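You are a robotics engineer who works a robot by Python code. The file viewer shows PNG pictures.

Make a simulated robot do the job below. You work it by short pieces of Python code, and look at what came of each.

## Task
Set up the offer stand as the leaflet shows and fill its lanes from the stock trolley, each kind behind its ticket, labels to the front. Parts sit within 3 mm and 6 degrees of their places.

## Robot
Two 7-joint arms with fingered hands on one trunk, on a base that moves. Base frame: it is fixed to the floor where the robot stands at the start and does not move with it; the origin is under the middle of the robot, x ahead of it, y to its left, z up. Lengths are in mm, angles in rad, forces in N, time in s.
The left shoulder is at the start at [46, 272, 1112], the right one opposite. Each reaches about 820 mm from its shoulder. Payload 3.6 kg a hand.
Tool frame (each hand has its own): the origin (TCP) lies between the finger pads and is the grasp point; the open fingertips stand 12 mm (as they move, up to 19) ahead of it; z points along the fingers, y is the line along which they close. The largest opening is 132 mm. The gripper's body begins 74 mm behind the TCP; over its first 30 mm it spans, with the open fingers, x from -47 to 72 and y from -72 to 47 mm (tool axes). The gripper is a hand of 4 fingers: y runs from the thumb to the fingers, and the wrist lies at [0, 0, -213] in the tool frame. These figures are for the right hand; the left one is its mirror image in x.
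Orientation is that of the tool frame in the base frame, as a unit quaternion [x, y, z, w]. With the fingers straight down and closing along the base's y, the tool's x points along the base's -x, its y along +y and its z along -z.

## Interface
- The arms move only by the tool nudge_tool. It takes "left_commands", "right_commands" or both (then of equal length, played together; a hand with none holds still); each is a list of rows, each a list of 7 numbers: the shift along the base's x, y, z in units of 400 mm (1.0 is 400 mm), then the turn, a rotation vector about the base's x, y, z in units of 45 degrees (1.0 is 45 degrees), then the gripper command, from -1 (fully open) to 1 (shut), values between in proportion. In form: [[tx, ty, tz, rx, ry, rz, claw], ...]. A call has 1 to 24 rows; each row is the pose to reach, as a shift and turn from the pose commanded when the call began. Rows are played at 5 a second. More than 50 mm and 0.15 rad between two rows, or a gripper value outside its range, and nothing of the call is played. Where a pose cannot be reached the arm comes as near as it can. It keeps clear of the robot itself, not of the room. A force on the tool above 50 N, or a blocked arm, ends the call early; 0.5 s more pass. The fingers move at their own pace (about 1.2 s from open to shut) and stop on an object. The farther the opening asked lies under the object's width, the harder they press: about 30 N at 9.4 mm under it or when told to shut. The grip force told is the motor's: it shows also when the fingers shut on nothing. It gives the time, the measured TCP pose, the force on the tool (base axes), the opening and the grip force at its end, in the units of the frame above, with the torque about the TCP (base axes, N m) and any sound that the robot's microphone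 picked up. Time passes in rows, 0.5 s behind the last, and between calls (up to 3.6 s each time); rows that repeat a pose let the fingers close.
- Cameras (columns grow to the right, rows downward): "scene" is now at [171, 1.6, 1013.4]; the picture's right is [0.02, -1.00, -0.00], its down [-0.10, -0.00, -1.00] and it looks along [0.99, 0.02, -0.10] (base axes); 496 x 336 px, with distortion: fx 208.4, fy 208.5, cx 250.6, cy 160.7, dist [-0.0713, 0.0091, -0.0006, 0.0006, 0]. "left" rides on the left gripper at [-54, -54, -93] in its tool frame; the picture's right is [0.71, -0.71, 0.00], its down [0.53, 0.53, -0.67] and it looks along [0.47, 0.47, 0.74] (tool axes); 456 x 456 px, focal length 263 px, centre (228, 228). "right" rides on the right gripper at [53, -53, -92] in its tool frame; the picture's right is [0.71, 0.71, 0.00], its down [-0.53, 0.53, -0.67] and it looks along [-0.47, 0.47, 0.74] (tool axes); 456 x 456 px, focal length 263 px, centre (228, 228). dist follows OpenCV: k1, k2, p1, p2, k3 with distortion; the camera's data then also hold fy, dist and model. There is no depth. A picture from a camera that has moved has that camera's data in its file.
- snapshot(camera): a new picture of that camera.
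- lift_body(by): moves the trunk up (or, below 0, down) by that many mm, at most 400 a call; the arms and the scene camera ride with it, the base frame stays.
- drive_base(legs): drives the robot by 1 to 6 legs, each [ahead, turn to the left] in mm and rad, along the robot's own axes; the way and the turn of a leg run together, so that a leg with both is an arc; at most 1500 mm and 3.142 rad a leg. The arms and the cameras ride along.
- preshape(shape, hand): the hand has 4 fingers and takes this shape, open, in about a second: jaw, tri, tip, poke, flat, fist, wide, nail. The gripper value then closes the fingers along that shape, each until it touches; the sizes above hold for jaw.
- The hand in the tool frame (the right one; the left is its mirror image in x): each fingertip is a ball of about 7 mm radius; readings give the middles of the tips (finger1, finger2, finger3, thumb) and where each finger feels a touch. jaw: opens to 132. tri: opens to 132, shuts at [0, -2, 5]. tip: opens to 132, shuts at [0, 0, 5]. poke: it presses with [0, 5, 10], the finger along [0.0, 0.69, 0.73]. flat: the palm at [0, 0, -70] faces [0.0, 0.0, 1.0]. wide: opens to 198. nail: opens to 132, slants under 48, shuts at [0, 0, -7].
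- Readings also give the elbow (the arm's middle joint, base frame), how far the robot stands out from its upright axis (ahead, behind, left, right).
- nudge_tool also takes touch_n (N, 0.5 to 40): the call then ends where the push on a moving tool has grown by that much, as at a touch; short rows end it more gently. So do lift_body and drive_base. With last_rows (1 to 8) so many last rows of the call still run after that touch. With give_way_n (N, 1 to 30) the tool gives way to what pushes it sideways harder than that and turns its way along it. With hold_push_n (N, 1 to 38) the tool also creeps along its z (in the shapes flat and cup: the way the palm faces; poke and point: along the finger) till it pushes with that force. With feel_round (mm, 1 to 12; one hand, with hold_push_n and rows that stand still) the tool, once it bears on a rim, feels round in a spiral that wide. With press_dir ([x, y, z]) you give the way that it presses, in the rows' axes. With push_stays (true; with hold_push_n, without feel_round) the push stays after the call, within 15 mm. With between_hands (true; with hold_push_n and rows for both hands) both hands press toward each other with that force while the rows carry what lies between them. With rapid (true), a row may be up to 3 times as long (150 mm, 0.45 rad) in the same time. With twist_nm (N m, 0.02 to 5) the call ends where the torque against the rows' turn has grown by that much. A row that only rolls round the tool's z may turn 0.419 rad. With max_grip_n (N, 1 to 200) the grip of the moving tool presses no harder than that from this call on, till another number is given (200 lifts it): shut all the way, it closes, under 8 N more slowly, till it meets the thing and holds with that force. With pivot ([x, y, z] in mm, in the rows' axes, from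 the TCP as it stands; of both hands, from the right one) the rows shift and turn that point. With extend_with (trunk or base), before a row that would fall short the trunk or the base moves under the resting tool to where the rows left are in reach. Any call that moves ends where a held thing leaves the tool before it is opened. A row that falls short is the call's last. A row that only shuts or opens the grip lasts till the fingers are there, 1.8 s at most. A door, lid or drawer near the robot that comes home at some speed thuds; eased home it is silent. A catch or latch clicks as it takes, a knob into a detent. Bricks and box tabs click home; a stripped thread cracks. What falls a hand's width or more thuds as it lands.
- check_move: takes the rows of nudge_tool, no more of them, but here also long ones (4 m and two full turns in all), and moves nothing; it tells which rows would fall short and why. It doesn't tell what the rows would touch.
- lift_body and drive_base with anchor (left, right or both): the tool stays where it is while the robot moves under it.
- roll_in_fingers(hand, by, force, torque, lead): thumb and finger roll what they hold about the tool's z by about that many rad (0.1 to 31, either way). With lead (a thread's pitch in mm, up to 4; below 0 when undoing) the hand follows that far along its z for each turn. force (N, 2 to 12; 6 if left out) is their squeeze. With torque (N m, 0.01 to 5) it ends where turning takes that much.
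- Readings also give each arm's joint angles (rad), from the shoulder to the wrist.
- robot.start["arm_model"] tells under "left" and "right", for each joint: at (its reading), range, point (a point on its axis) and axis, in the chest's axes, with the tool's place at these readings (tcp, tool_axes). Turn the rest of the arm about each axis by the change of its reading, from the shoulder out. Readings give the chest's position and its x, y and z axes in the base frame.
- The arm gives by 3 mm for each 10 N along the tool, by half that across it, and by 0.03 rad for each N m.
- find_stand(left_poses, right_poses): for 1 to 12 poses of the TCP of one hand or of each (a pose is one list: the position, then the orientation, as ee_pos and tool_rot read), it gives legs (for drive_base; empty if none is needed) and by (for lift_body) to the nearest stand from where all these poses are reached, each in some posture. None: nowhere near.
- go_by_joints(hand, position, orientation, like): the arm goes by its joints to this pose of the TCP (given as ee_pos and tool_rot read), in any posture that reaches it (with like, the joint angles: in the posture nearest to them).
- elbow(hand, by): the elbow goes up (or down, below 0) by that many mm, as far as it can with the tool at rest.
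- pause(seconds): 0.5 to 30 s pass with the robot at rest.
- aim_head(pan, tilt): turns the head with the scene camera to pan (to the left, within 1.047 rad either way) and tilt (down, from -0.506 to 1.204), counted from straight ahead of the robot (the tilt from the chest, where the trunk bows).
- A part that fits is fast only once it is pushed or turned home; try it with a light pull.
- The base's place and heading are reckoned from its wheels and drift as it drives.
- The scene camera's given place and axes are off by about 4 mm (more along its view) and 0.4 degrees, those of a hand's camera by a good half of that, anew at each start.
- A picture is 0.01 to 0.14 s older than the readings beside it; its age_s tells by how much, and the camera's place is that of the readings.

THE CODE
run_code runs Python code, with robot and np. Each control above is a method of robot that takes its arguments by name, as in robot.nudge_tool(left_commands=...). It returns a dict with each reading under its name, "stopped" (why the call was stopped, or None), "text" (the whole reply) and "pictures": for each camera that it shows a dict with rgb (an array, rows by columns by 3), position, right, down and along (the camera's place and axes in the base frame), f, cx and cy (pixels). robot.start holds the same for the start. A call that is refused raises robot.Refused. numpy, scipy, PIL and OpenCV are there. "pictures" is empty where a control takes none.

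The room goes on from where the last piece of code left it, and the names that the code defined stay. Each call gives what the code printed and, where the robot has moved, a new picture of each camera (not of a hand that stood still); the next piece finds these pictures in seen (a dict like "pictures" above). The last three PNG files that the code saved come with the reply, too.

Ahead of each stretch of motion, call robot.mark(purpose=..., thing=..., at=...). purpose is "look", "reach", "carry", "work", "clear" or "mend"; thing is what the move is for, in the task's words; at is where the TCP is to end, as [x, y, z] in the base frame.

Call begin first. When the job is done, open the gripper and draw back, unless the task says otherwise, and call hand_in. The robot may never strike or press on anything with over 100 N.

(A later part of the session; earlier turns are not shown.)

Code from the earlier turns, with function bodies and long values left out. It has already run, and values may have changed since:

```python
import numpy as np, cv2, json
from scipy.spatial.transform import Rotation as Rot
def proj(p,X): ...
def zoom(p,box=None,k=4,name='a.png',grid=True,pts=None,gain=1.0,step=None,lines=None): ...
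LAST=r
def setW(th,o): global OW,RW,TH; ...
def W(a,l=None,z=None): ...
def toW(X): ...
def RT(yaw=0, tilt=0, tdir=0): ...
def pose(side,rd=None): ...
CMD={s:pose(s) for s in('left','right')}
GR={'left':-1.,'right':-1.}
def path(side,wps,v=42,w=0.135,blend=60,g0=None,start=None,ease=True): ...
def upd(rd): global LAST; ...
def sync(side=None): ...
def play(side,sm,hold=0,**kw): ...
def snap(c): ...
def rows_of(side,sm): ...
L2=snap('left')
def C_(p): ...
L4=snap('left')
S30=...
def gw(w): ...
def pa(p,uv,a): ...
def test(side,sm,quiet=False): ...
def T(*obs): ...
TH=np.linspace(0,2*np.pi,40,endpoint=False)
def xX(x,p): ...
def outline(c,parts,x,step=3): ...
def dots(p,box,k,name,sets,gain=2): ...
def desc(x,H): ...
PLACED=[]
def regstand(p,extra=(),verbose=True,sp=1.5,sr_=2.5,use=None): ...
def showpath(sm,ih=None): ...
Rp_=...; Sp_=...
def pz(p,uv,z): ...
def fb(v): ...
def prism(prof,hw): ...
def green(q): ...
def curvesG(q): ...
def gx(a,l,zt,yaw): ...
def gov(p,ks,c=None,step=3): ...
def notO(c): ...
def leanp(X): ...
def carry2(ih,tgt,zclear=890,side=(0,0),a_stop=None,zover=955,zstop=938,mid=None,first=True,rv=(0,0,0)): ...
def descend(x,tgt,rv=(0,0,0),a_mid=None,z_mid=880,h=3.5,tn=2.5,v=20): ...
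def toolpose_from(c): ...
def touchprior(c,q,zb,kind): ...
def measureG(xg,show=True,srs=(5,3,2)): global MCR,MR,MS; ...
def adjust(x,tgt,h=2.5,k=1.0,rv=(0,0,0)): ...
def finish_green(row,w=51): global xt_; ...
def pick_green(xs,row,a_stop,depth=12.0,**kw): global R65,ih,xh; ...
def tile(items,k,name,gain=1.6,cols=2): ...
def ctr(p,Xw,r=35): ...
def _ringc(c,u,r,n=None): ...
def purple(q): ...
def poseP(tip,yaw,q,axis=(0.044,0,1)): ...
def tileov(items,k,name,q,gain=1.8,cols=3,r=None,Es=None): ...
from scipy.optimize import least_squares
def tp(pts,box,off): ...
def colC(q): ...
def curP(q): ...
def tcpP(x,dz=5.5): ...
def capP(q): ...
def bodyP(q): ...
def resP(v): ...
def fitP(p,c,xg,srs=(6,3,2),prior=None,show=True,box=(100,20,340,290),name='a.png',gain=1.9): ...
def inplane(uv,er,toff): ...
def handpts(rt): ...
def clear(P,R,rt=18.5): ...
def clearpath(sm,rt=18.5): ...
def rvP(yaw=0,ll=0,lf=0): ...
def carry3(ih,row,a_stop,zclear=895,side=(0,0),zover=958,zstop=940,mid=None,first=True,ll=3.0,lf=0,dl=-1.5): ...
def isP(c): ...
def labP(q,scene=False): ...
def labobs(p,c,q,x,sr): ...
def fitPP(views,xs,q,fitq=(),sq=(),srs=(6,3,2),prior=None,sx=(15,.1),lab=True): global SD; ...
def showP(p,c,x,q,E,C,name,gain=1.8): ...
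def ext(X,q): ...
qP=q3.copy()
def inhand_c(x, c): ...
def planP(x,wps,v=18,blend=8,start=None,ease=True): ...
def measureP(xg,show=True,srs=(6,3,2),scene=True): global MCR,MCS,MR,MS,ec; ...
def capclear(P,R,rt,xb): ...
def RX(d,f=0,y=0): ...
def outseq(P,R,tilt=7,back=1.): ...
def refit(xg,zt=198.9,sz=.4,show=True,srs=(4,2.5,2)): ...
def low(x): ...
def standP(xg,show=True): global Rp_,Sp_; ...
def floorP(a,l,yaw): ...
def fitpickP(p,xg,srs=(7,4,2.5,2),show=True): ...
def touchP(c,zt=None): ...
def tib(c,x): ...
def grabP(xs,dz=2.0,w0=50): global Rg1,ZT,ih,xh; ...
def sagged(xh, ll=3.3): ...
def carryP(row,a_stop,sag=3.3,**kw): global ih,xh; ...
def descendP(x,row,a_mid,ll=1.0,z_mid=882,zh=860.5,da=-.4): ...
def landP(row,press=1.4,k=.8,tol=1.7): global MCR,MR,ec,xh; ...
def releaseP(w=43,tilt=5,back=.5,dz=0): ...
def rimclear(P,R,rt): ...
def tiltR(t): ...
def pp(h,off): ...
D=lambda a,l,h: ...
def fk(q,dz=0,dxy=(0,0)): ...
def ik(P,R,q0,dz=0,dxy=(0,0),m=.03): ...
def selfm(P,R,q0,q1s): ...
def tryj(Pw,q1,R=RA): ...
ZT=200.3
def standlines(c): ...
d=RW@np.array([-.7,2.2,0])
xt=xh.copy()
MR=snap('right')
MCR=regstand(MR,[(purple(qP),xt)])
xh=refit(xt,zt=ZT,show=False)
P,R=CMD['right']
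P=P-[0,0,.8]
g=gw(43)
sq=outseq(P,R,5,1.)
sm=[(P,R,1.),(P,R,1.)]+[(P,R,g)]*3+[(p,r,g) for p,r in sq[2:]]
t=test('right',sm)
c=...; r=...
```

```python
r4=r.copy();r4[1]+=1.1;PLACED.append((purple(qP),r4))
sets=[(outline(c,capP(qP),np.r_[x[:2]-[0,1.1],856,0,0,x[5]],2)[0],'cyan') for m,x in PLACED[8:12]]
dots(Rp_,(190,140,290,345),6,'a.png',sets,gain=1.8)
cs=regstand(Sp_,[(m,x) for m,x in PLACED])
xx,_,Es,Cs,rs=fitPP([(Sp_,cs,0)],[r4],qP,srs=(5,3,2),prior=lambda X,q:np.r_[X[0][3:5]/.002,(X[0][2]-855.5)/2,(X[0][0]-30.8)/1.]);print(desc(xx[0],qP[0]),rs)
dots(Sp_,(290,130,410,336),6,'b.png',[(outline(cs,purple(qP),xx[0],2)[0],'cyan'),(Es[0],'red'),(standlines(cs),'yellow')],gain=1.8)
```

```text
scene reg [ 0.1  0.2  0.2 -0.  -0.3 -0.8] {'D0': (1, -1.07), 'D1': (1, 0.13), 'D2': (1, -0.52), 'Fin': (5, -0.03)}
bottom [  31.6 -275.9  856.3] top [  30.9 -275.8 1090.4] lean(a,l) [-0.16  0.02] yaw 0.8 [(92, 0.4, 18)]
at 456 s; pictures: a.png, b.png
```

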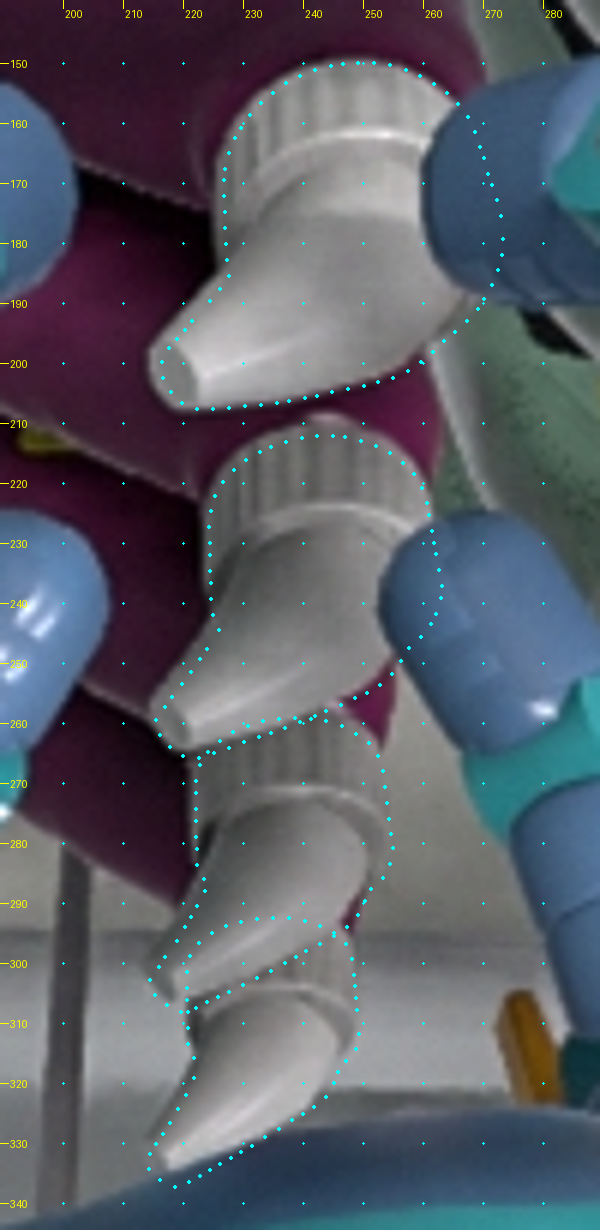

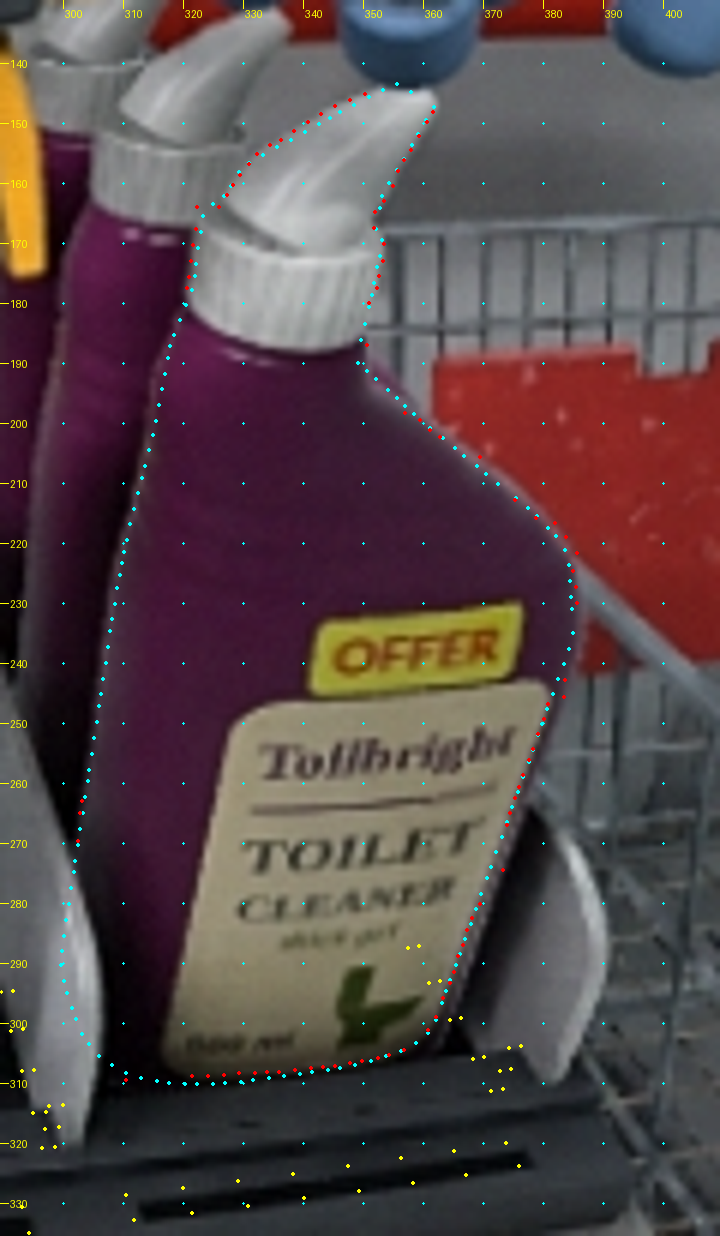

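```python
sync('left');L1=snap('left');print(toW(pose('left')[0]),toW(np.array(L1['position'])),(RW.T@np.array(L1['along'])).round(2),LAST['left_joint angles'])
pics={k:v for k,v in globals().items() if isinstance(v,dict) and 'rgb' in v and 'position' in v}
for k,v in pics.items():
    if v.get('cam')=='left': print(k,toW(np.array(v['position'])).round(),(RW.T@np.array(v['along'])).round(2),end=' | ')
zoom(L1,None,3,'a.png',gain=1.5)
```

```text
[  49.65  254.02 1146.12] [  -3.22  308.41 1239.12] [ 0.46 -0.48 -0.75] [1.504, 1.628, -1.272, 2.03, -1.267, 1.583, 2.288]
P2l [ 116. -237. 1629.] [-0.48  0.46 -0.74] | P3l [ 114. -238. 1520.] [-0.48  0.46 -0.74] | L1 [  -3.  308. 1239.] [ 0.46 -0.48 -0.75] | L2 [  18.  196. 1070.] [ 0.67 -0.   -0.74] | L2b [  17.  196. 1070.] [ 0.67 -0.   -0.74] | L3 [  15.  197. 1023.] [ 0.67 -0.   -0.75] | L4 [  15.  197. 1019.] [ 0.67 -0.   -0.74] | L5 [ 107.   74. 1052.] [-0.   -0.67 -0.74] | L6 [ 115.   77. 1033.] [-0.04 -0.7  -0.71] | L7 [ 113.   77. 1029.] [-0.04 -0.7  -0.71] | L8 [ 114.   78. 1011.] [-0.04 -0.7  -0.71] | L9 [  50.  198. 1045.] [ 0.66 -0.   -0.75] | L10 [ 117.  -31. 1037.] [-0.04 -0.7  -0.71] | L11 [ 112.  -30. 1028.] [-0.04 -0.71 -0.7 ] | L12 [ 116.  -29. 1021.] [-0.05 -0.71 -0.7 ] | L13 [ 114.  -29. 1020.] [-0.03 -0.71 -0.7 ] | L14 [ 114.  -29. 1022.] [-0.03 -0.71 -0.7 ] | L15 [ 112.  -30. 1009.] [-0.02 -0.71 -0.7 ] | L16 [  87.  200. 1041.] [ 0.67  0.   -0.75] | L17 [ 116. -139. 1043.] [-0.04 -0.7  -0.71] | L18 [ 117. -140. 1032.] [-0.05 -0.7  -0.72] | L19 [ 117. -142. 1021.] [-0.04 -0.7  -0.72] | L20 [ 115. -141. 1024.] [-0.05 -0.7  -0.72] | L21 [ 118. -140. 1011.] [-0.07 -0.7  -0.71] | L22 [ 101.  191. 1070.] [ 0.76 -0.   -0.64] | L23 [ 120.  200. 1017.] [ 0.67  0.   -0.74] | L24 [ 114. -247. 1040.] [-0.04 -0.7  -0.71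] | L25 [ 116. -245. 1032.] [-0.02 -0.7  -0.71] | L26 [ 116. -248. 1026.] [-0.03 -0.7  -0.71] | L27 [ 114. -247. 1026.] [-0.03 -0.7  -0.71] | L28 [ 114. -247. 1021.] [-0.02 -0.7  -0.71] | L29 [ 114. -248. 1010.] [-0.02 -0.7  -0.71] | L30 [ 141.  198. 1052.] [ 0.76  0.01 -0.64] | L31 [ 138.  201. 1025.] [ 0.79 -0.01 -0.61] | L32 [ 125.  199. 1002.] [ 0.9  -0.   -0.43] | L33 [123. 199. 996.] [ 0.9  -0.   -0.44] | L34 [ 156.  199. 1040.] [ 0.67  0.   -0.74] | L35 [ 160. -165. 1356.] [ 0.67 -0.01 -0.75] | L36 [ 157. -161. 1336.] [ 0.7  -0.02 -0.71] | L37 [ 156. -161. 1327.] [ 0.7  -0.03 -0.71] | L38 [ 157. -161. 1317.] [ 0.7  -0.03 -0.71] | Ll [   5.  223. 1326.] [ 0.48 -0.47 -0.75] | L41 [  -5.  308. 1247.] [ 0.47 -0.48 -0.74] | def fitplate(obs,x0,Lp,Hp,t,free=(),verbose=True):
    # plate frame: x along length, y normal, z up from bottom edge. obs: (cam, kind, data, uv): kind 'p' point, 'l' line(two pts); coords as multiples of (L/2,t/2,H)
at 456 s; pictures: a.png
```

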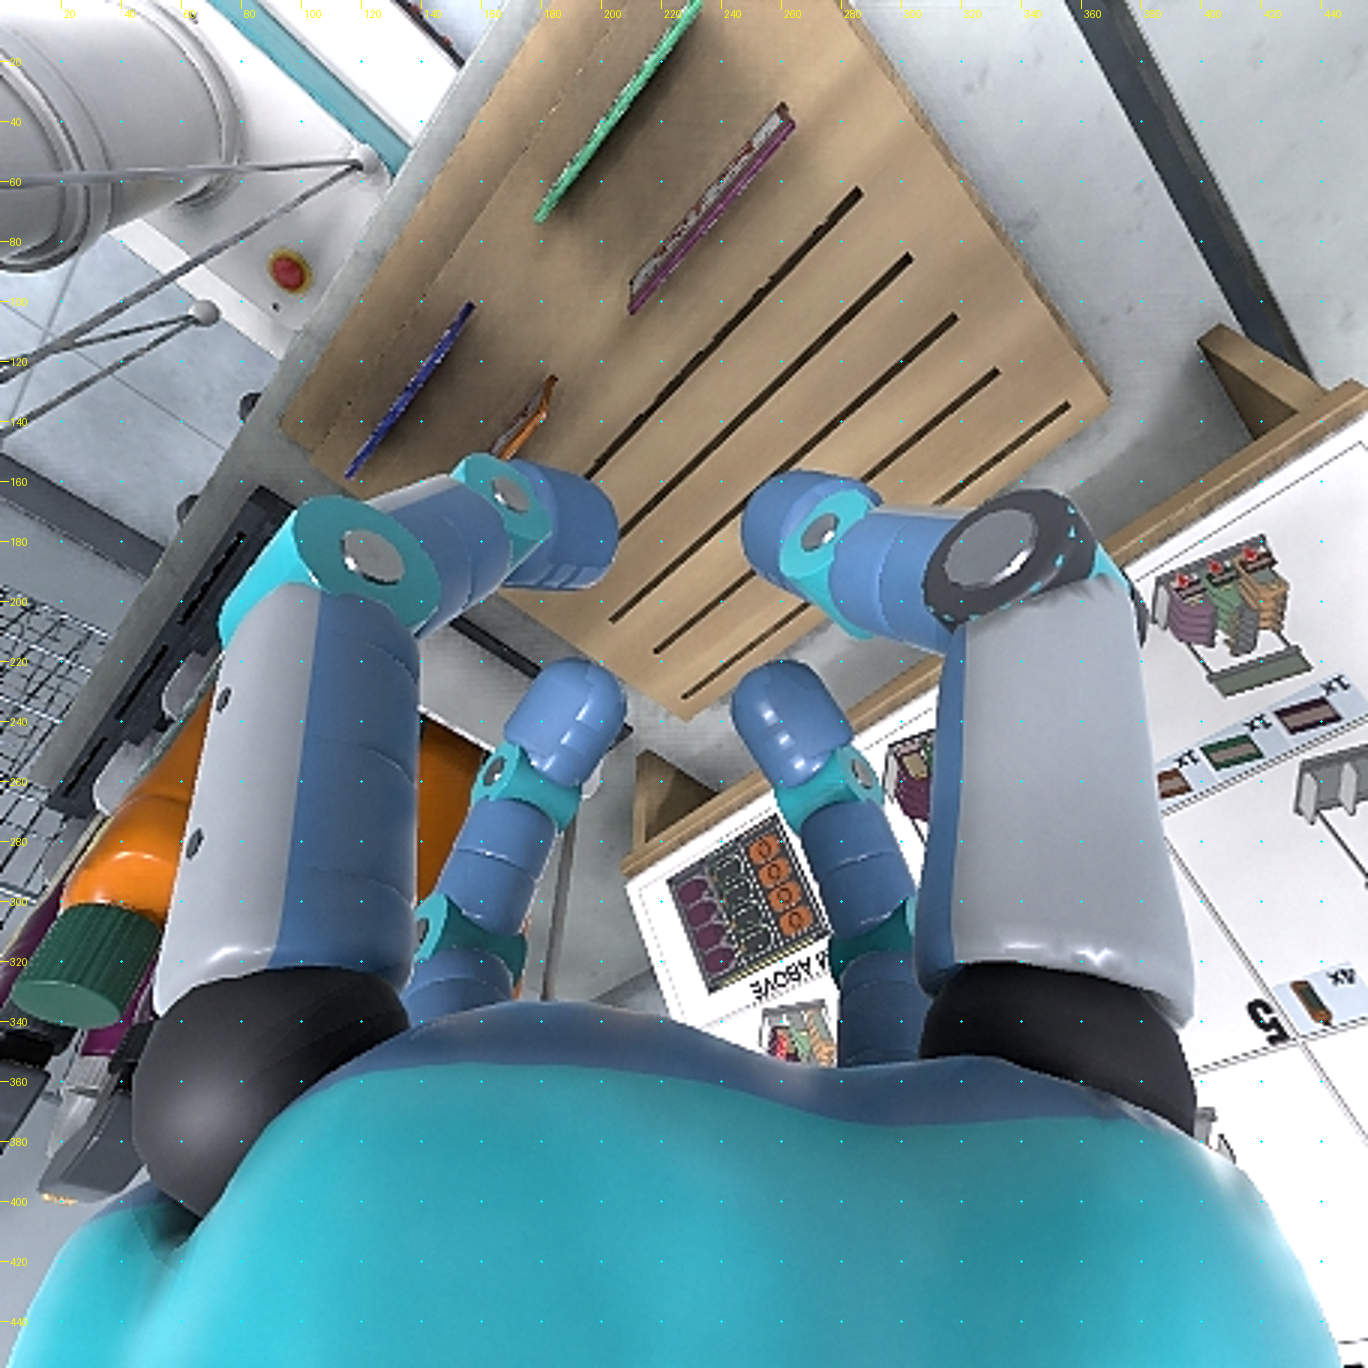

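```python
LT=L1
def bx(p,pts,m=12):
    c=C_(p);u=proj(c,np.array([W(x) for x in pts]));return (int(u[:,0].min()-m),int(u[:,1].min()-m),int(u[:,0].max()+m),int(u[:,1].max()+m))
zoom(L4,(0,0,456,200),4,'a.png',gain=1.5)
zoom(Sp_,(0,255,130,336),9,'b.png',gain=1.8)
zoom(S30,bx(S30,[(0,310,880),(55,80,915),(55,310,915),(0,80,880)]),8,'c.png',gain=1.8)
```

```text
at 456 s; pictures: a.png, b.png, c.png
```

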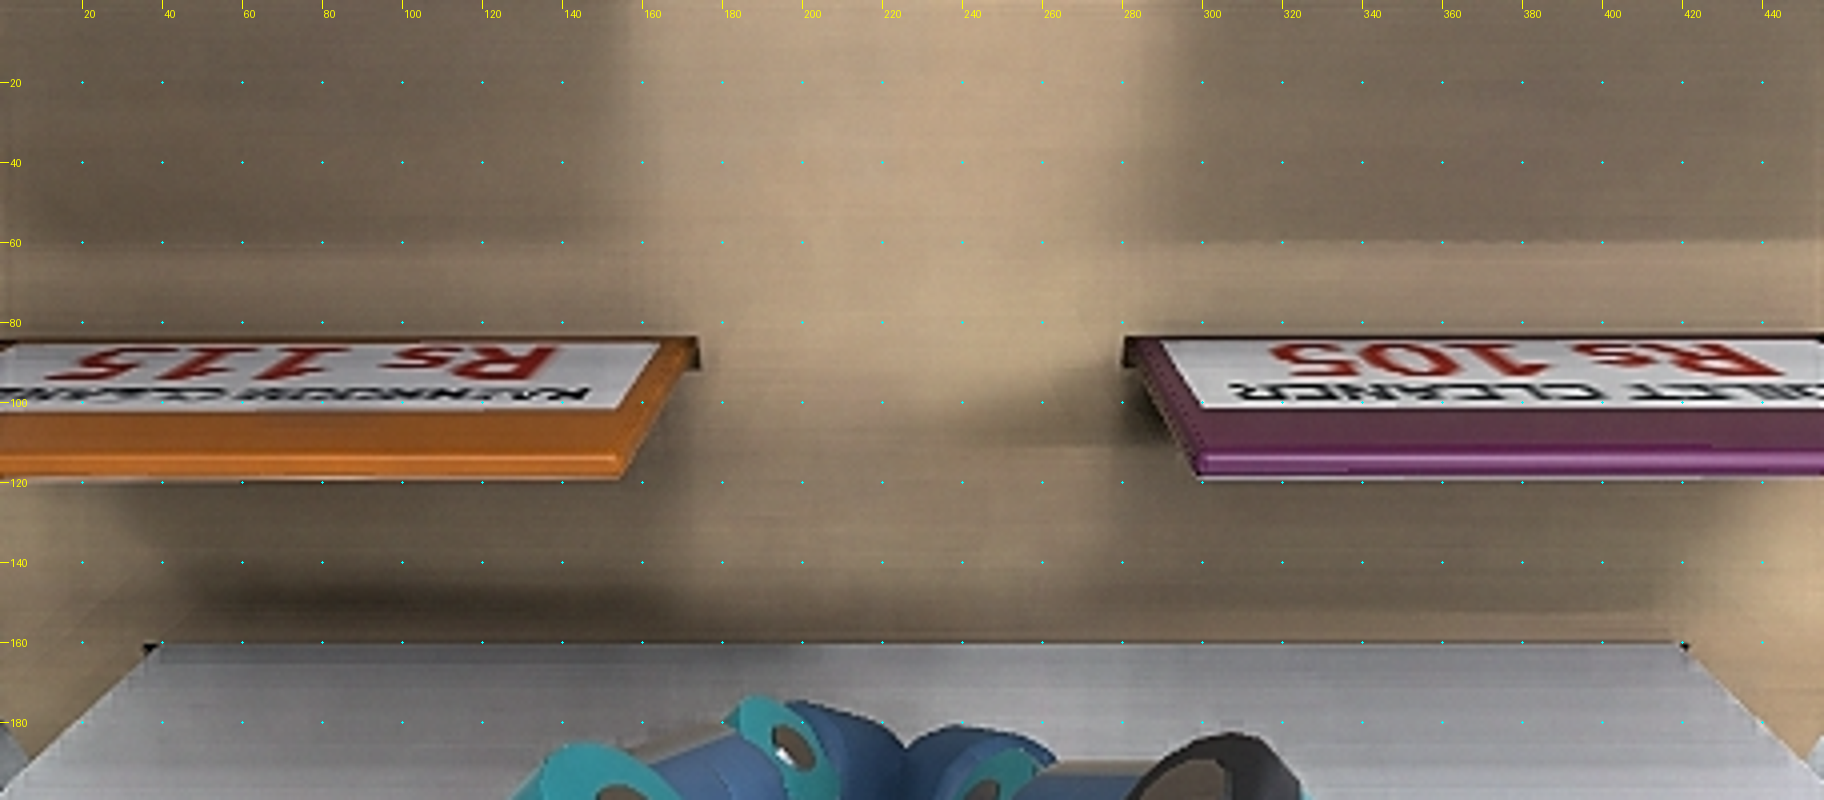

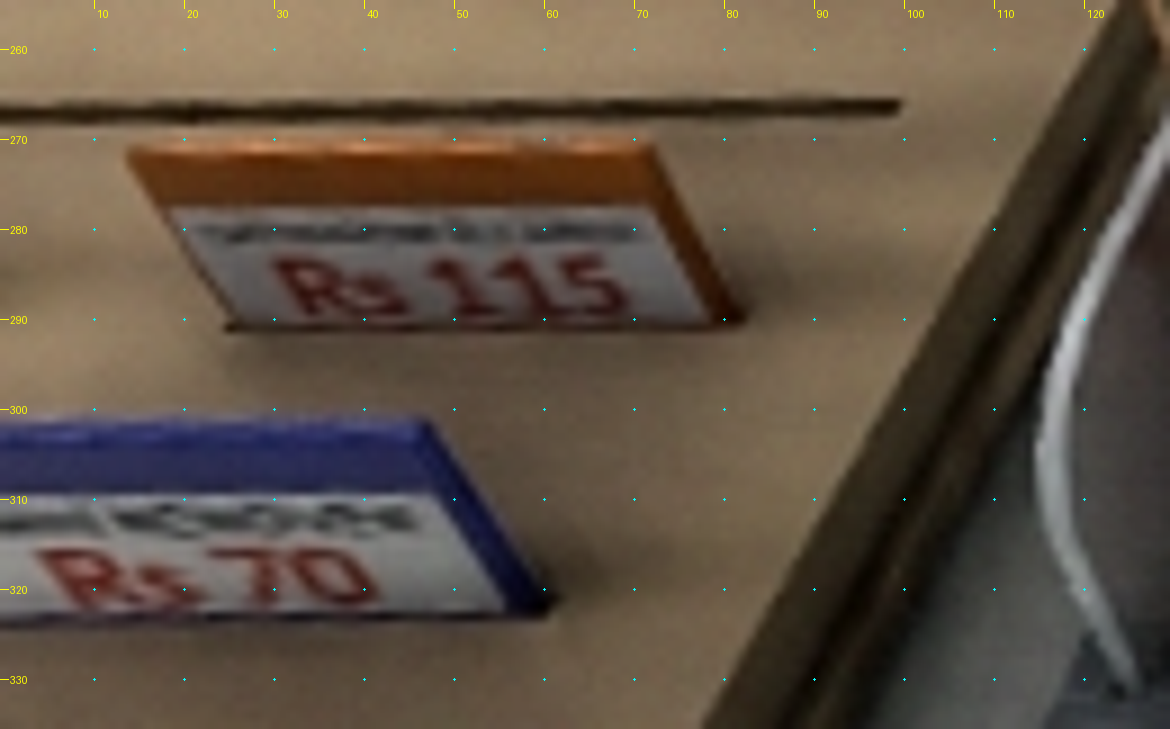

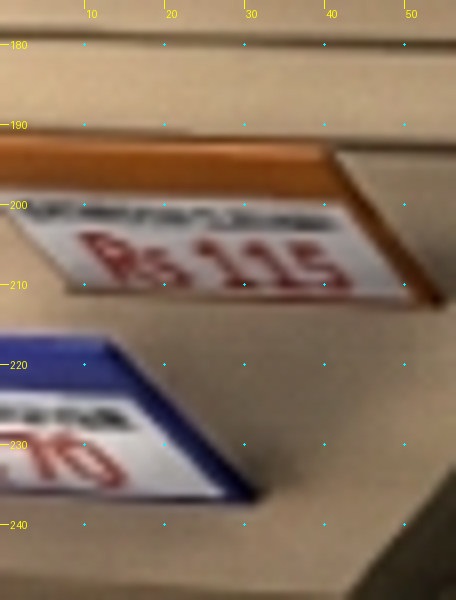

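```python
c4=C_(L4);c2=C_(L2);cT=C_(LT)
zoom(L2,(0,40,456,160),4,'a.png',gain=1.5)
# L4: slot ends and ticket corners
for nm,uv in (('or slot front-end',(174,83.3)),('or slot rear-end',(174.3,91.5)),('pu slot front-end',(280.3,83.3)),('pu slot rear',(279.8,91.3))): print(nm,pz(c4,uv,882))
for nm,uv in (('or top front',(153.5,113)),('or top rear',(155,119.2)),('pu top front',(299.5,112.8)),('pu top rear',(298.7,119.2))): print(nm,pz(c4,uv,912))
zoom(LT,(110,0,280,170),8,'b.png',gain=1.3)
for k in ('L5','L8','R59','R57','R55'): 
    v=globals()[k];print(k,proj(C_(v),np.array([W(-17.9,-12.3,865.5),W(-17.9,-98,865.5)])))
```

```text
or slot front-end [ 47.02 171.92 882.  ]
or slot rear-end [ 50.58 171.57 882.  ]
pu slot front-end [ 47.02 222.26 882.  ]
pu slot rear [ 50.5  222.48 882.  ]
or top front [ 50.61 167.9  912.  ]
or top rear [ 53.03 168.05 912.  ]
pu top front [ 50.52 225.99 912.  ]
pu top rear [ 53.01 226.12 912.  ]
L5 [[ 62.14 148.87]
 [ 99.14 232.31]]
L8 [[ 38.72 172.78]
 [ 90.05 255.74]]
R59 [[271.14  33.32]
 [190.81  32.09]]
R57 [[272.7  -31.85]
 [182.36 -29.05]]
R55 [[277.06  -9.89]
 [187.01  -8.27]]
at 456 s; pictures: a.png, b.png
```

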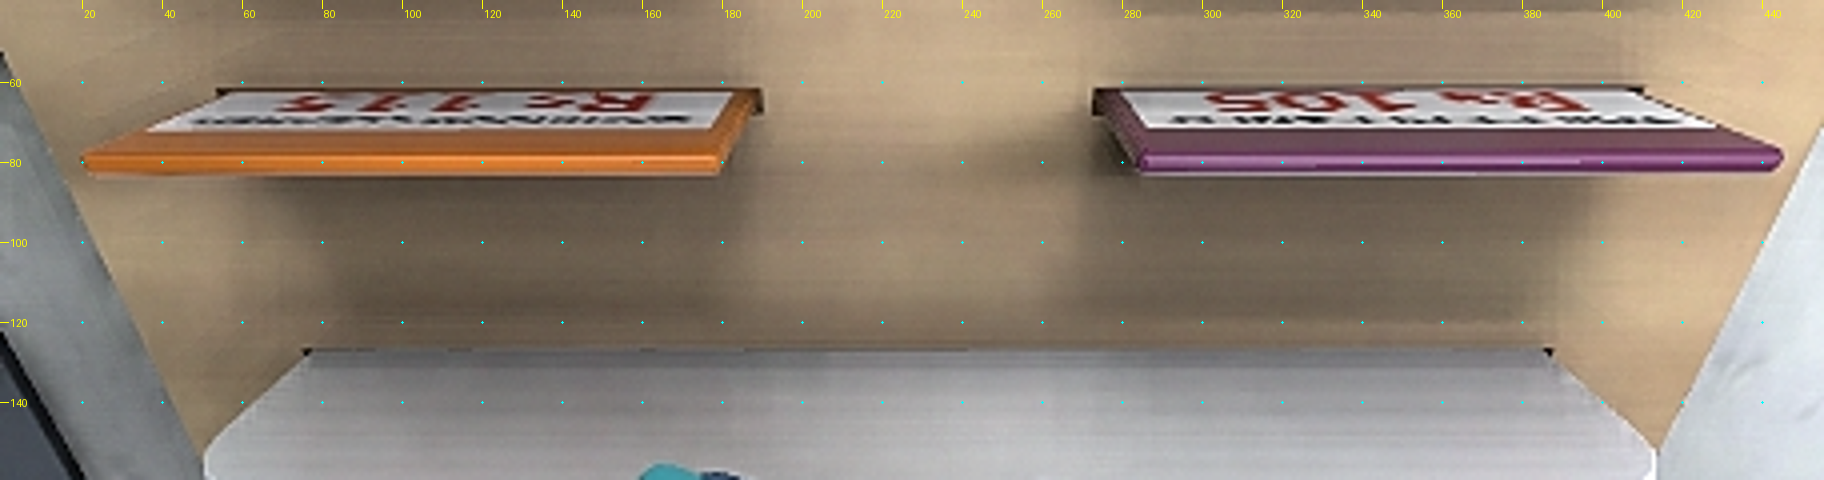

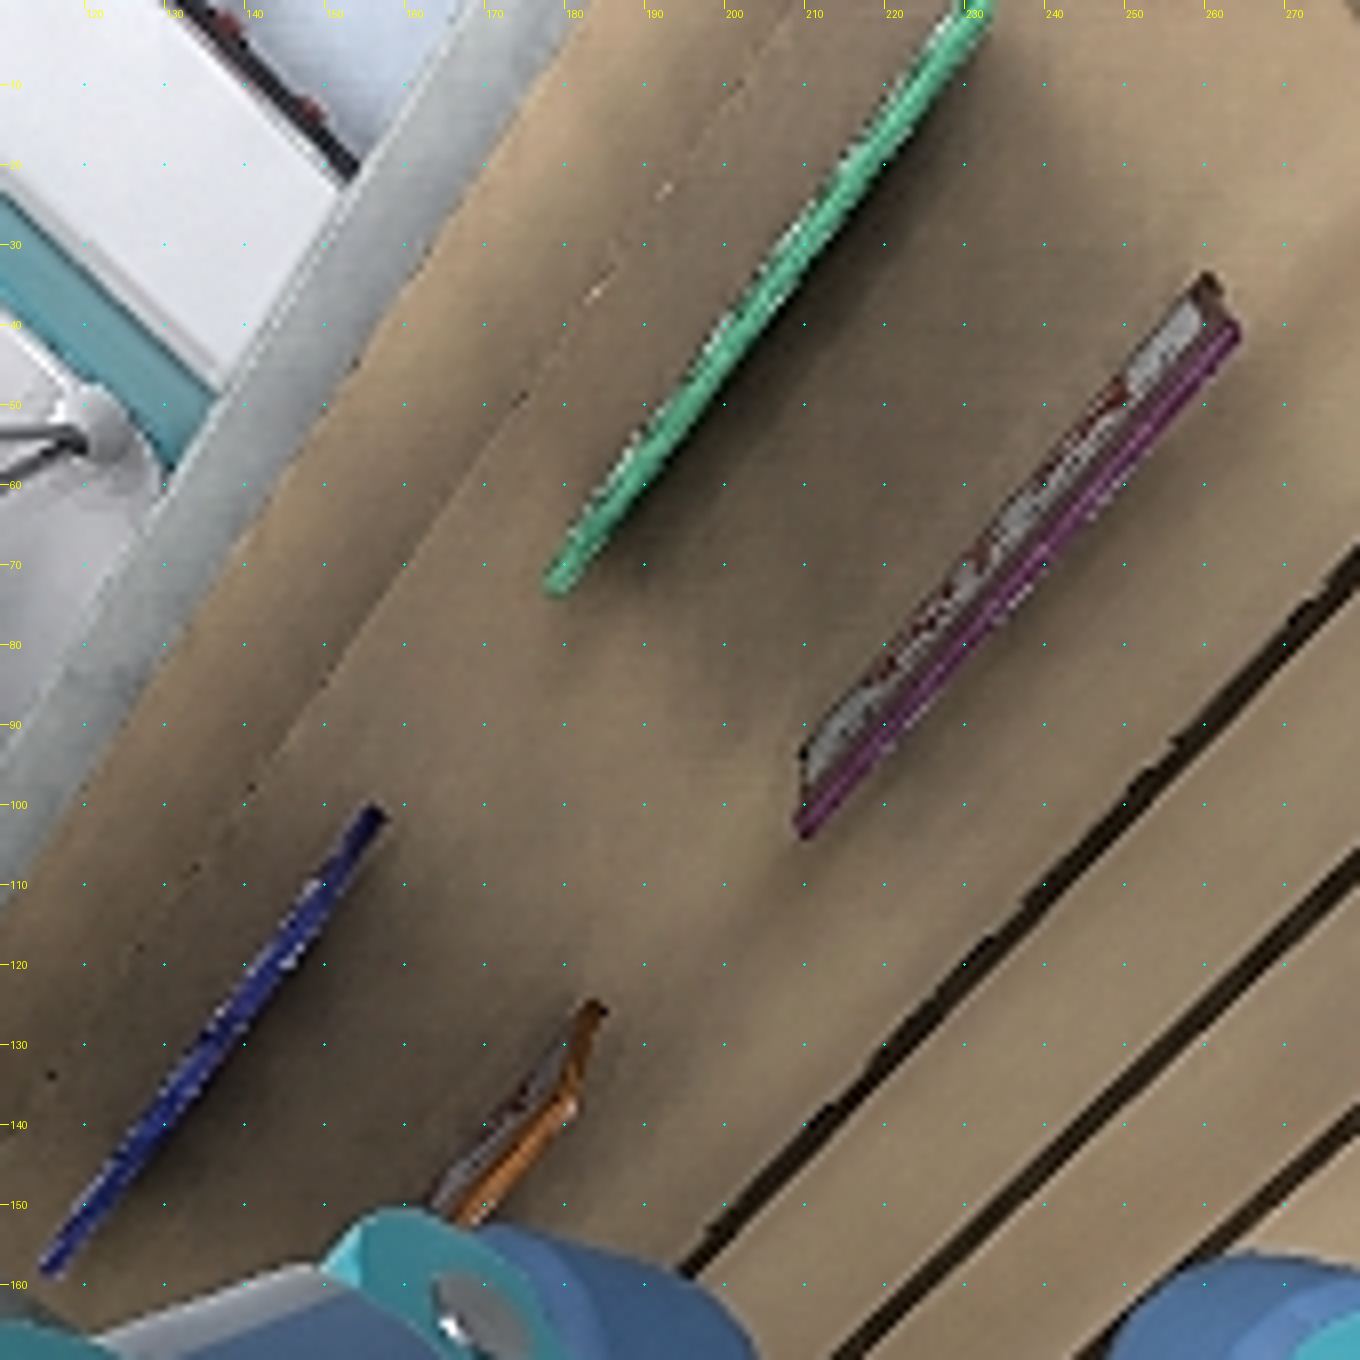

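```python
for nm,u2,u4 in (('or slot fe',(190,61.5),(174,83.3)),('pu slot fe',(272.5,61.5),(280.3,83.3)),('or slot re',(190.3,67.7),(174.3,91.5)),('or top f',(179,78),(153.5,113)),('or top r',(179.7,83.2),(155,119.2)),('pu top f',(284.5,77.3),(299.5,112.8)),('pu top r',(284.5,83),(298.7,119.2))):
    print(nm,T((c2,u2),(c4,u4)))
def surf(parts,x,step=2.0):
    out=[]
    for p in parts:
        n=len(TH)
        if len(p)==2*n:
            a,b=p[:n],p[n:];k=max(2,int(np.linalg.norm(a-b,axis=1).max()/step)+1)
            for t in np.linspace(0,1,k):
                r_=a+(b-a)*t;r2=np.roll(r_,-1,0)
                for s_ in (0,.33,.67): out.append(r_+(r2-r_)*s_)
        else: out.append(p)
    X=(xX(x,np.vstack(out))-W(0,0,0))@RW;return X[X[:,0]<32]
from scipy.spatial import cKDTree
front=[e for e in PLACED if e[1][0]<50];print([e[1][:2] for e in front])
KD=cKDTree(np.vstack([surf(m,np.r_[x[:2],853.5,0,0,x[5]]) for m,x in front]))
def clearL(P,R,rt):
    S=handpts(rt);S[:,0]*=-1;X=(P+S[:,:3]@R.T-W(0,0,0))@RW;d=KD.query(X)[0]-S[:,3];return round(float(d[:108].min()),1),round(float(d[108:].min()),1)
SL=[-55.3,-163.45,-271.25]
for t_ in (16,19,22,25):
    print(t_,[(clearL(W(-17.9,l,886),RT(225,t_,0),11.5),clearL(W(-17.9,l,886),RT(225,t_,0),17)) for l in SL])
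```

```text
or slot fe (array([ 48.29, 171.1 , 877.05]), [[-0.2, -0.2], [0.3, 0.2]])
pu slot fe (array([ 48.79, 223.64, 874.42]), [[-0.1, 0.0], [0.1, -0.0]])
or slot re (array([ 51.04, 171.42, 880.63]), [[-0.2, -0.2], [0.3, 0.2]])
or top f (array([ 48.55, 169.89, 918.61]), [[-0.3, -0.3], [0.5, 0.4]])
or top r (array([ 51.17, 169.78, 917.66]), [[-0.4, -0.3], [0.5, 0.4]])
pu top f (array([ 48.29, 224.25, 918.7 ]), [[-0.0, 0.0], [0.0, -0.0]])
pu top r (array([ 51.54, 225.1 , 916.08]), [[-0.1, 0.0], [0.1, -0.1]])
[array([ 31.33, -55.47]), array([  31.63, -162.88]), array([  30.61, -273.56])]
16 [((3.1, 4.3), (0.6, 4.3)), ((1.1, 5.4), (-0.6, 5.4)), ((-0.1, 2.8), (-2.0, 2.8))]
19 [((3.8, 8.9), (1.4, 8.9)), ((2.9, 10.0), (0.2, 10.0)), ((1.9, 7.4), (-1.0, 7.4))]
22 [((4.6, 13.5), (2.2, 13.5)), ((3.8, 14.6), (1.0, 14.6)), ((2.7, 11.9), (-0.1, 11.9))]
25 [((5.4, 18.1), (3.1, 18.1)), ((4.5, 19.2), (1.9, 19.2)), ((3.5, 16.5), (0.7, 16.5))]
at 456 s; pictures: none, as the robot has not moved
```

```python
cs=regstand(Sp_,[(m,x) for m,x in PLACED])
for nm,us,ul in (('orange top left',(14,270.8),(180.5,138)),('orange slot left',(24.8,290.8),(183.5,125)),('blue top right',(46.5,302),(115.5,158))): print(nm,T((cs,us),(cT,ul)))
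print('scene on a=48',[pa(cs,u,48) for u in((14,271.3),(71.5,271.3),(25.5,290.3),(79,290.3))])
for zt in (914,918): print(zt,'pu',pz(cT,(210,103),zt),pz(cT,(263.5,40.5),zt),'gr',pz(cT,(178.8,73),zt),pz(cT,(232,1),zt),'or',pz(cT,(180.5,138),zt),'bl',pz(cT,(115.5,158),zt))
for psi in (225,315):
    R=RT(psi,23,0);print('psi',psi)
    for nm,Pw in (('or',(48,128,910)),('gr',(2,266,910)),('pu',(48,266,910)),('T1',(-18,-55,890)),('T2',(-18,-163,890)),('T3',(-18,-271,890))):
        sm=[(W(-20,200,1000),R,GR['left']),(W(Pw[0]-10,Pw[1],960),R,GR['left']),(W(Pw),R,GR['left'])]
        print('  ',nm,robot.check_move(left_commands=rows_of('left',sm))['text'].split('\n')[0][:330])
```

```text
scene reg [ 0.1  0.2  0.2 -0.  -0.3 -0.8] {'D0': (1, -1.07), 'D1': (1, 0.13), 'D2': (1, -0.52), 'Fin': (5, -0.03)}
orange top left (array([ 48.87, 170.55, 914.46]), [[-0.2, 0.2], [0.1, 0.2]])
orange slot left (array([ 47.11, 171.52, 875.5 ]), [[-0.3, 0.3], [0.1, 0.3]])
blue top right (array([  3.16,  87.96, 913.97]), [[-0.6, 0.7], [0.3, 0.6]])
scene on a=48 [array([ 48.  , 169.17, 914.92]), array([ 48.  ,  86.45, 914.25]), array([ 48.  , 170.6 , 875.97]), array([ 48.  ,  89.85, 875.36])]
914 pu [ 48.12 227.94 914.  ] [ 47.98 310.5  914.  ] gr [  3.35 227.6  914.  ] [  3.61 310.04 914.  ] or [ 48.64 170.52 914.  ] bl [  2.43  88.42 914.  ]
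918 pu [ 47.48 228.94 918.  ] [ 47.34 310.49 918.  ] gr [  3.26 228.61 918.  ] [  3.52 310.03 918.  ] or [ 47.99 172.22 918.  ] bl [  2.35  91.14 918.  ]
psi 225
   or left hand would fall short: row 1, 2 (row 1: joint 4 at its end (1 is at the shoulder); short by 57.0 mm and 0.279 rad; another posture of the arm reaches the last pose; with extend_with the robot looks for a place from which the rows are in reach)
   gr left hand would fall short: row 1, 2 (row 1: joint 4 at its end (1 is at the shoulder); short by 57.0 mm and 0.279 rad; another posture of the arm reaches the last pose; with extend_with the robot looks for a place from which the rows are in reach)
   pu left hand would fall short: row 1 (row 1: joint 4 at its end (1 is at the shoulder); short by 57.0 mm and 0.279 rad; another posture of the arm reaches the last pose; with extend_with the robot looks for a place from which the rows are in reach)
   T1 left hand would fall short: row 1, 2, 3 (row 1: joint 4 at its end (1 is at the shoulder); short by 57.0 mm and 0.279 rad; another posture of the arm reaches the last pose; with extend_with the robot looks for a place from which the rows are in reach)
   T2 left hand would fall short: row 1, 2, 3 (row 1: joint 4 at its end (1 is at the shoulder); short by 57.0 mm and 0.279 rad; another posture of the arm reaches the last pose; with extend_with the robot looks for a place from which the rows are in reach)
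   T3 left hand would fall short: row 1, 2, 3 (row 1: joint 4 at its end (1 is at the shoulder); short by 57.0 mm and 0.279 rad; the last pose is in reach with the trunk moved by -350.0 mm; with extend_with the robot looks for a place from which the rows are in reach)
psi 315
   or left hand would fall short: row 1, 2 (row 1: joint 4, 6, 7 at its end (1 is at the shoulder); short by 38.0 mm and 0.209 rad; another posture of the arm reaches the last pose; with extend_with the robot looks for a place from which the rows are in reach)
   gr left hand would fall short: row 1, 2 (row 1: joint 4, 6, 7 at its end (1 is at the shoulder); short by 38.0 mm and 0.209 rad; another posture of the arm reaches the last pose; with extend_with the robot looks for a place from which the rows are in reach)
   pu left hand would fall short: row 1 (row 1: joint 4, 6, 7 at its end (1 is at the shoulder); short by 38.0 mm and 0.209 rad; another posture of the arm reaches the last pose; with extend_with the robot looks for a place from which the rows are in reach)
   T1 left hand would fall short: row 1, 2, 3 (row 1: joint 4, 6, 7 at its end (1 is at the shoulder); short by 38.0 mm and 0.209 rad; another posture of the arm reaches the last pose; with extend_with the robot looks for a place from which the rows are in reach)
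   T2 left hand would fall short: row 1, 2, 3 (row 1: joint 4, 6, 7 at its end (1 is at the shoulder); short by 38.0 mm and 0.209 rad; another posture of the arm reaches the last pose; with extend_with the robot looks for a place from which the rows are in reach)
   T3 left hand would fall short: row 1, 2, 3 (row 1: joint 4, 6, 7 at its end (1 is at the shoulder); short by 38.0 mm and 0.209 rad; the last pose is in reach with the trunk moved by -350.0 mm; with extend_with the robot looks for a place from which the rows are in reach)
at 456 s; pictures: scene
```

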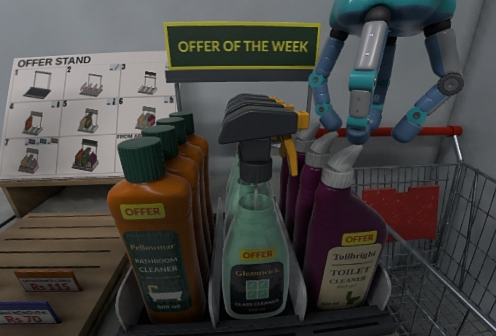

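```python
aL=robot.start['arm_model']['left'];AXL=np.array(aL['axis'],float);PTL=np.array(aL['point'],float);Q0L=np.array(aL['at'],float);RGL=np.array(aL['range'],float);print(RGL.round(2).tolist())
def fkL(q,st=(0,0,0)):
    R=np.eye(3);t=np.zeros(3);pts=[]
    for i in range(7):
        pts.append(R@PTL[i]+t);Ri=Rot.from_rotvec(AXL[i]/np.linalg.norm(AXL[i])*(q[i]-Q0L[i])).as_matrix();t=t+R@(PTL[i]-Ri@PTL[i]);R=R@Ri
    Cp=np.array(LAST['chest position'])+RW@np.array(st,float);Cr=np.array(LAST['chest axes']).T
    return Cp+Cr@(R@np.array(aL['tcp'])+t),Cr@R@np.array(aL['tool_axes']).T,[Cp+Cr@p for p in pts]
qL=np.array(LAST['left_joint angles']);print(qL,toW(fkL(qL)[0]),toW(pose('left')[0]))
def ikL(P,R,q0,st=(0,0,0),m=.03,wq=.5):
    def f(q):
        p,r,_=fkL(q,st);return np.r_[(p-P),200*Rot.from_matrix(r@R.T).as_rotvec(),wq*(q-q0)]
    s=least_squares(f,np.clip(q0,RGL[:,0]+m+1e-3,RGL[:,1]-m-1e-3),bounds=(RGL[:,0]+m,RGL[:,1]-m),max_nfev=40);return s.x,np.linalg.norm(s.fun[:6])
KEY=(('or',(48,129,908)),('gr',(3,269,908)),('grU',(-10,269,970)),('pu',(48,269,908)),('T1',(-18,-55,897)),('T2',(-18,-163,897)),('T3',(-18,-271,897)),('T3U',(-50,-271,960)))
np.set_printoptions(linewidth=200)
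for psi in (225,315):
  for st in ((-120,0,0),(-200,0,0),(-150,0,-130),(-220,0,-130)):
    print(psi,st);q=qL.copy()
    for nm,Pw in KEY:
        q,e=ikL(W(Pw),RT(psi,23,0),q,st,m=.12);pts=fkL(q,st)[2]
        if nm in('or','grU','T1','T3','T3U'): print('   ',nm,round(e,1),q.round(2),'elbow',toW(pts[3]).round())
print({k:v for k,v in LAST.items() if 'stand' in k or 'out' in k})
```

```text
[[-1.15, 2.97], [-0.4, 2.57], [-2.57, 2.57], [0.03, 2.51], [-2.86, 2.86], [-2.01, 2.01], [-3.0, 3.0]]
[ 1.5   1.63 -1.27  2.03 -1.27  1.58  2.29] [  48.78  252.44 1148.6 ] [  49.65  254.02 1146.12]
225 (-120, 0, 0)
    or 0.0 [ 1.17  1.04 -1.51  1.87 -2.2   1.04  2.08] elbow [-179.  353. 1218.]
    grU 0.0 [ 1.17  1.56 -1.52  2.09 -2.02  0.86  1.79] elbow [-294.  433. 1294.]
    T1 0.0 [ 1.23  0.56 -1.52  1.88 -2.33  1.37  2.49] elbow [-118.  223. 1171.]
    T3 0.0 [ 1.36 -0.13 -1.45  1.11 -2.24  1.37  2.39] elbow [-144.    8. 1158.]
    T3U 0.0 [ 1.44 -0.07 -1.37  1.34 -2.19  1.54  2.49] elbow [-130.   17. 1186.]
225 (-200, 0, 0)
    or 0.0 [ 1.25  0.9  -1.53  1.5  -2.02  0.94  1.85] elbow [-228.  313. 1217.]
    grU 0.0 [ 1.24  1.37 -1.52  1.77 -1.86  0.87  1.61] elbow [-321.  408. 1277.]
    T1 0.0 [ 1.29  0.52 -1.52  1.58 -2.2   1.2   2.27] elbow [-189.  205. 1186.]
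    T3 0.0 [ 1.43 -0.26 -1.44  0.6  -2.1   1.17  2.06] elbow [-242.  -30. 1170.]
    T3U 0.0 [ 1.49 -0.11 -1.36  1.   -2.12  1.38  2.24] elbow [-213.    4. 1199.]
225 (-150, 0, -130)
    or 0.0 [ 1.4   1.13 -1.41  1.87 -1.88  1.18  1.91] elbow [-209.  355. 1157.]
    grU 0.0 [ 1.4   1.62 -1.37  2.02 -1.65  1.12  1.56] elbow [-332.  428. 1203.]
    T1 0.0 [ 1.52  0.67 -1.44  1.92 -1.98  1.4   2.41] elbow [-136.  228. 1143.]
    T3 0.0 [ 1.67 -0.02 -1.4   1.16 -1.93  1.42  2.34] elbow [-152.   12. 1129.]
    T3U 0.0 [ 1.77  0.04 -1.31  1.3  -1.85  1.54  2.41] elbow [-151.   18. 1166.]
225 (-220, 0, -130)
    or 0.0 [ 1.44  0.99 -1.44  1.53 -1.8   1.13  1.71] elbow [-249.  318. 1152.]
    grU 0.0 [ 1.43  1.43 -1.38  1.73 -1.62  1.14  1.44] elbow [-348.  405. 1191.]
    T1 0.0 [ 1.54  0.62 -1.45  1.63 -1.93  1.3   2.19] elbow [-202.  211. 1144.]
    T3 0.0 [ 1.69 -0.12 -1.4   0.74 -1.86  1.31  2.03] elbow [-238.  -18. 1123.]
    T3U 0.0 [ 1.78 -0.01 -1.33  0.98 -1.82  1.45  2.15] elbow [-228.    2. 1163.]
315 (-120, 0, 0)
    or 57.3 [ 1.79  0.83 -2.45  1.61 -0.98  0.31  2.88] elbow [-131.  265. 1343.]
    grU 38.6 [ 1.89  1.44 -2.45  1.91 -1.41  0.45  2.88] elbow [-260.  396. 1372.]
    T1 90.5 [ 1.93  0.37 -2.45  1.63 -0.52  0.23  2.88] elbow [-107.  117. 1352.]
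    T3 0.0 [ 1.83 -0.21 -2.02  1.1   1.58 -0.9   0.99] elbow [-155.  -44. 1264.]
    T3U 0.0 [ 2.   -0.12 -1.92  1.33  1.61 -0.96  1.1 ] elbow [-156.  -37. 1324.]
315 (-200, 0, 0)
    or 0.0 [ 0.66  0.5  -0.43  1.48 -2.62  1.51  2.88] elbow [-286.  260. 1043.]
    grU 0.0 [ 0.47  0.81 -0.17  1.75 -2.36  1.61  2.74] elbow [-350.  358. 1067.]
    T1 47.1 [ 0.66  0.15 -0.47  1.5  -2.74  1.64  2.88] elbow [-288.  156. 1012.]
    T3 78.3 [ 1.11 -0.28 -0.49  0.66 -2.74  1.29  2.88] elbow [-253.   -4. 1112.]
    T3U 90.5 [ 1.14 -0.28 -0.46  0.85 -2.74  1.55  2.88] elbow [-250.   -6. 1119.]
315 (-150, 0, -130)
    or 41.9 [ 2.08  0.92 -2.45  1.67 -0.92  0.54  2.88] elbow [-197.  265. 1294.]
    grU 20.0 [ 2.24  1.5  -2.45  1.91 -1.31  0.77  2.88] elbow [-325.  391. 1288.]
    T1 72.0 [ 2.25  0.45 -2.45  1.71 -0.45  0.42  2.88] elbow [-184.  113. 1321.]
    T3 64.0 [ 2.48 -0.13 -2.45  1.43  0.13  0.32  2.88] elbow [-257.  -65. 1296.]
    T3U 47.9 [ 2.78 -0.19 -2.45  1.56  0.34  0.37  2.88] elbow [-335.  -91. 1333.]
315 (-220, 0, -130)
    or 18.8 [ 2.02  0.77 -2.45  1.42 -0.86  0.56  2.88] elbow [-240.  227. 1274.]
    grU 3.4 [ 2.16  1.27 -2.45  1.69 -1.19  0.68  2.88] elbow [-337.  348. 1298.]
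    T1 54.6 [ 2.15  0.4  -2.45  1.44 -0.49  0.53  2.88] elbow [-236.  106. 1289.]
    T3 62.2 [ 1.88 -0.28 -2.45  0.28 -0.35  1.13  2.88] elbow [-264.  -55. 1134.]
    T3U 70.6 [ 2.03 -0.28 -2.45  0.28 -0.28  1.3   2.88] elbow [-275.  -67. 1171.]
{"right joints allow a turn about the tool's z of": [2.269, -3.665], 'stands out': [436.0, 251.0, 634.0, 479.0]}
at 456 s; pictures: none, as the robot has not moved
```

```python
P,R=CMD['right'];Pp=W(5,-470,1130);Rp2=RT(55)
sm=path('right',[(P+RW@[0,-50,10],R,gw(44)),(Pp,Rp2,gw(44))],v=40,blend=25);showpath(sm);t=test('right',sm)
if t.startswith('every'):
    robot.mark(purpose="clear",thing="purple bottles (right hand out of the way)",at=Pp.tolist())
    play('right',sm)
    robot.mark(purpose="reach",thing="orange ticket",at=W(48.4,128.8,907).tolist())
    rd=robot.drive_base(legs=[[-140,0]]);upd(rd);sync('left');sync('right');print(rd['stopped'],rd['text'][:200]);print({k:v for k,v in rd.items() if 'base' in k or 'chest p' in k})
    print(toW(np.array(LAST['chest position'])),toW(pose('left')[0]),toW(pose('right')[0]))
    S60=snap('scene');zoom(S60,(60,180,420,336),5,'a.png',gain=1.8)
```

```text
[(19, -278, 1120), (18, -313, 1126), (16, -348, 1128), (13, -383, 1128), (10, -418, 1129), (7, -453, 1130), (5, -470, 1130)]
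7 rows: every row is in reach
right t 458.1 W [   4.5  -470.66 1130.42] err [-0.5  -0.66  0.42] rot [0.005, -0.007, 0.002] F [ 0.51 -0.38  0.6 ] T [0.01, 0.02, -0.01] w 44.3 gf 0.0 stop None
   q [1.255, 1.58, -0.953, 2.255, 1.862, -1.607, 0.033] elbow [-180.95 -698.39 1323.82]
   ! right joints allow a turn about the tool's z of: [2.967, -2.967]
None clock: 460.0
left_ee_pos: [579.4, -95.0, 1142.4]
left_tool_rot: [0.989, 0.148, 0.002, -0.003]
left_contact_force: [-0.3, 0.1, 0.7]
left_ft_torque: [0.01, 0.05, -0.02]
left_grip_width: 32.4
left_grasp_
{'chest position': [341.1, -580.6, 1239.0]}
[-473.03 -133.96 1242.22] [ -94.07  252.03 1145.62] [-142.48 -472.31 1129.62]
at 460 s; pictures: scene, right, left, a.png
```

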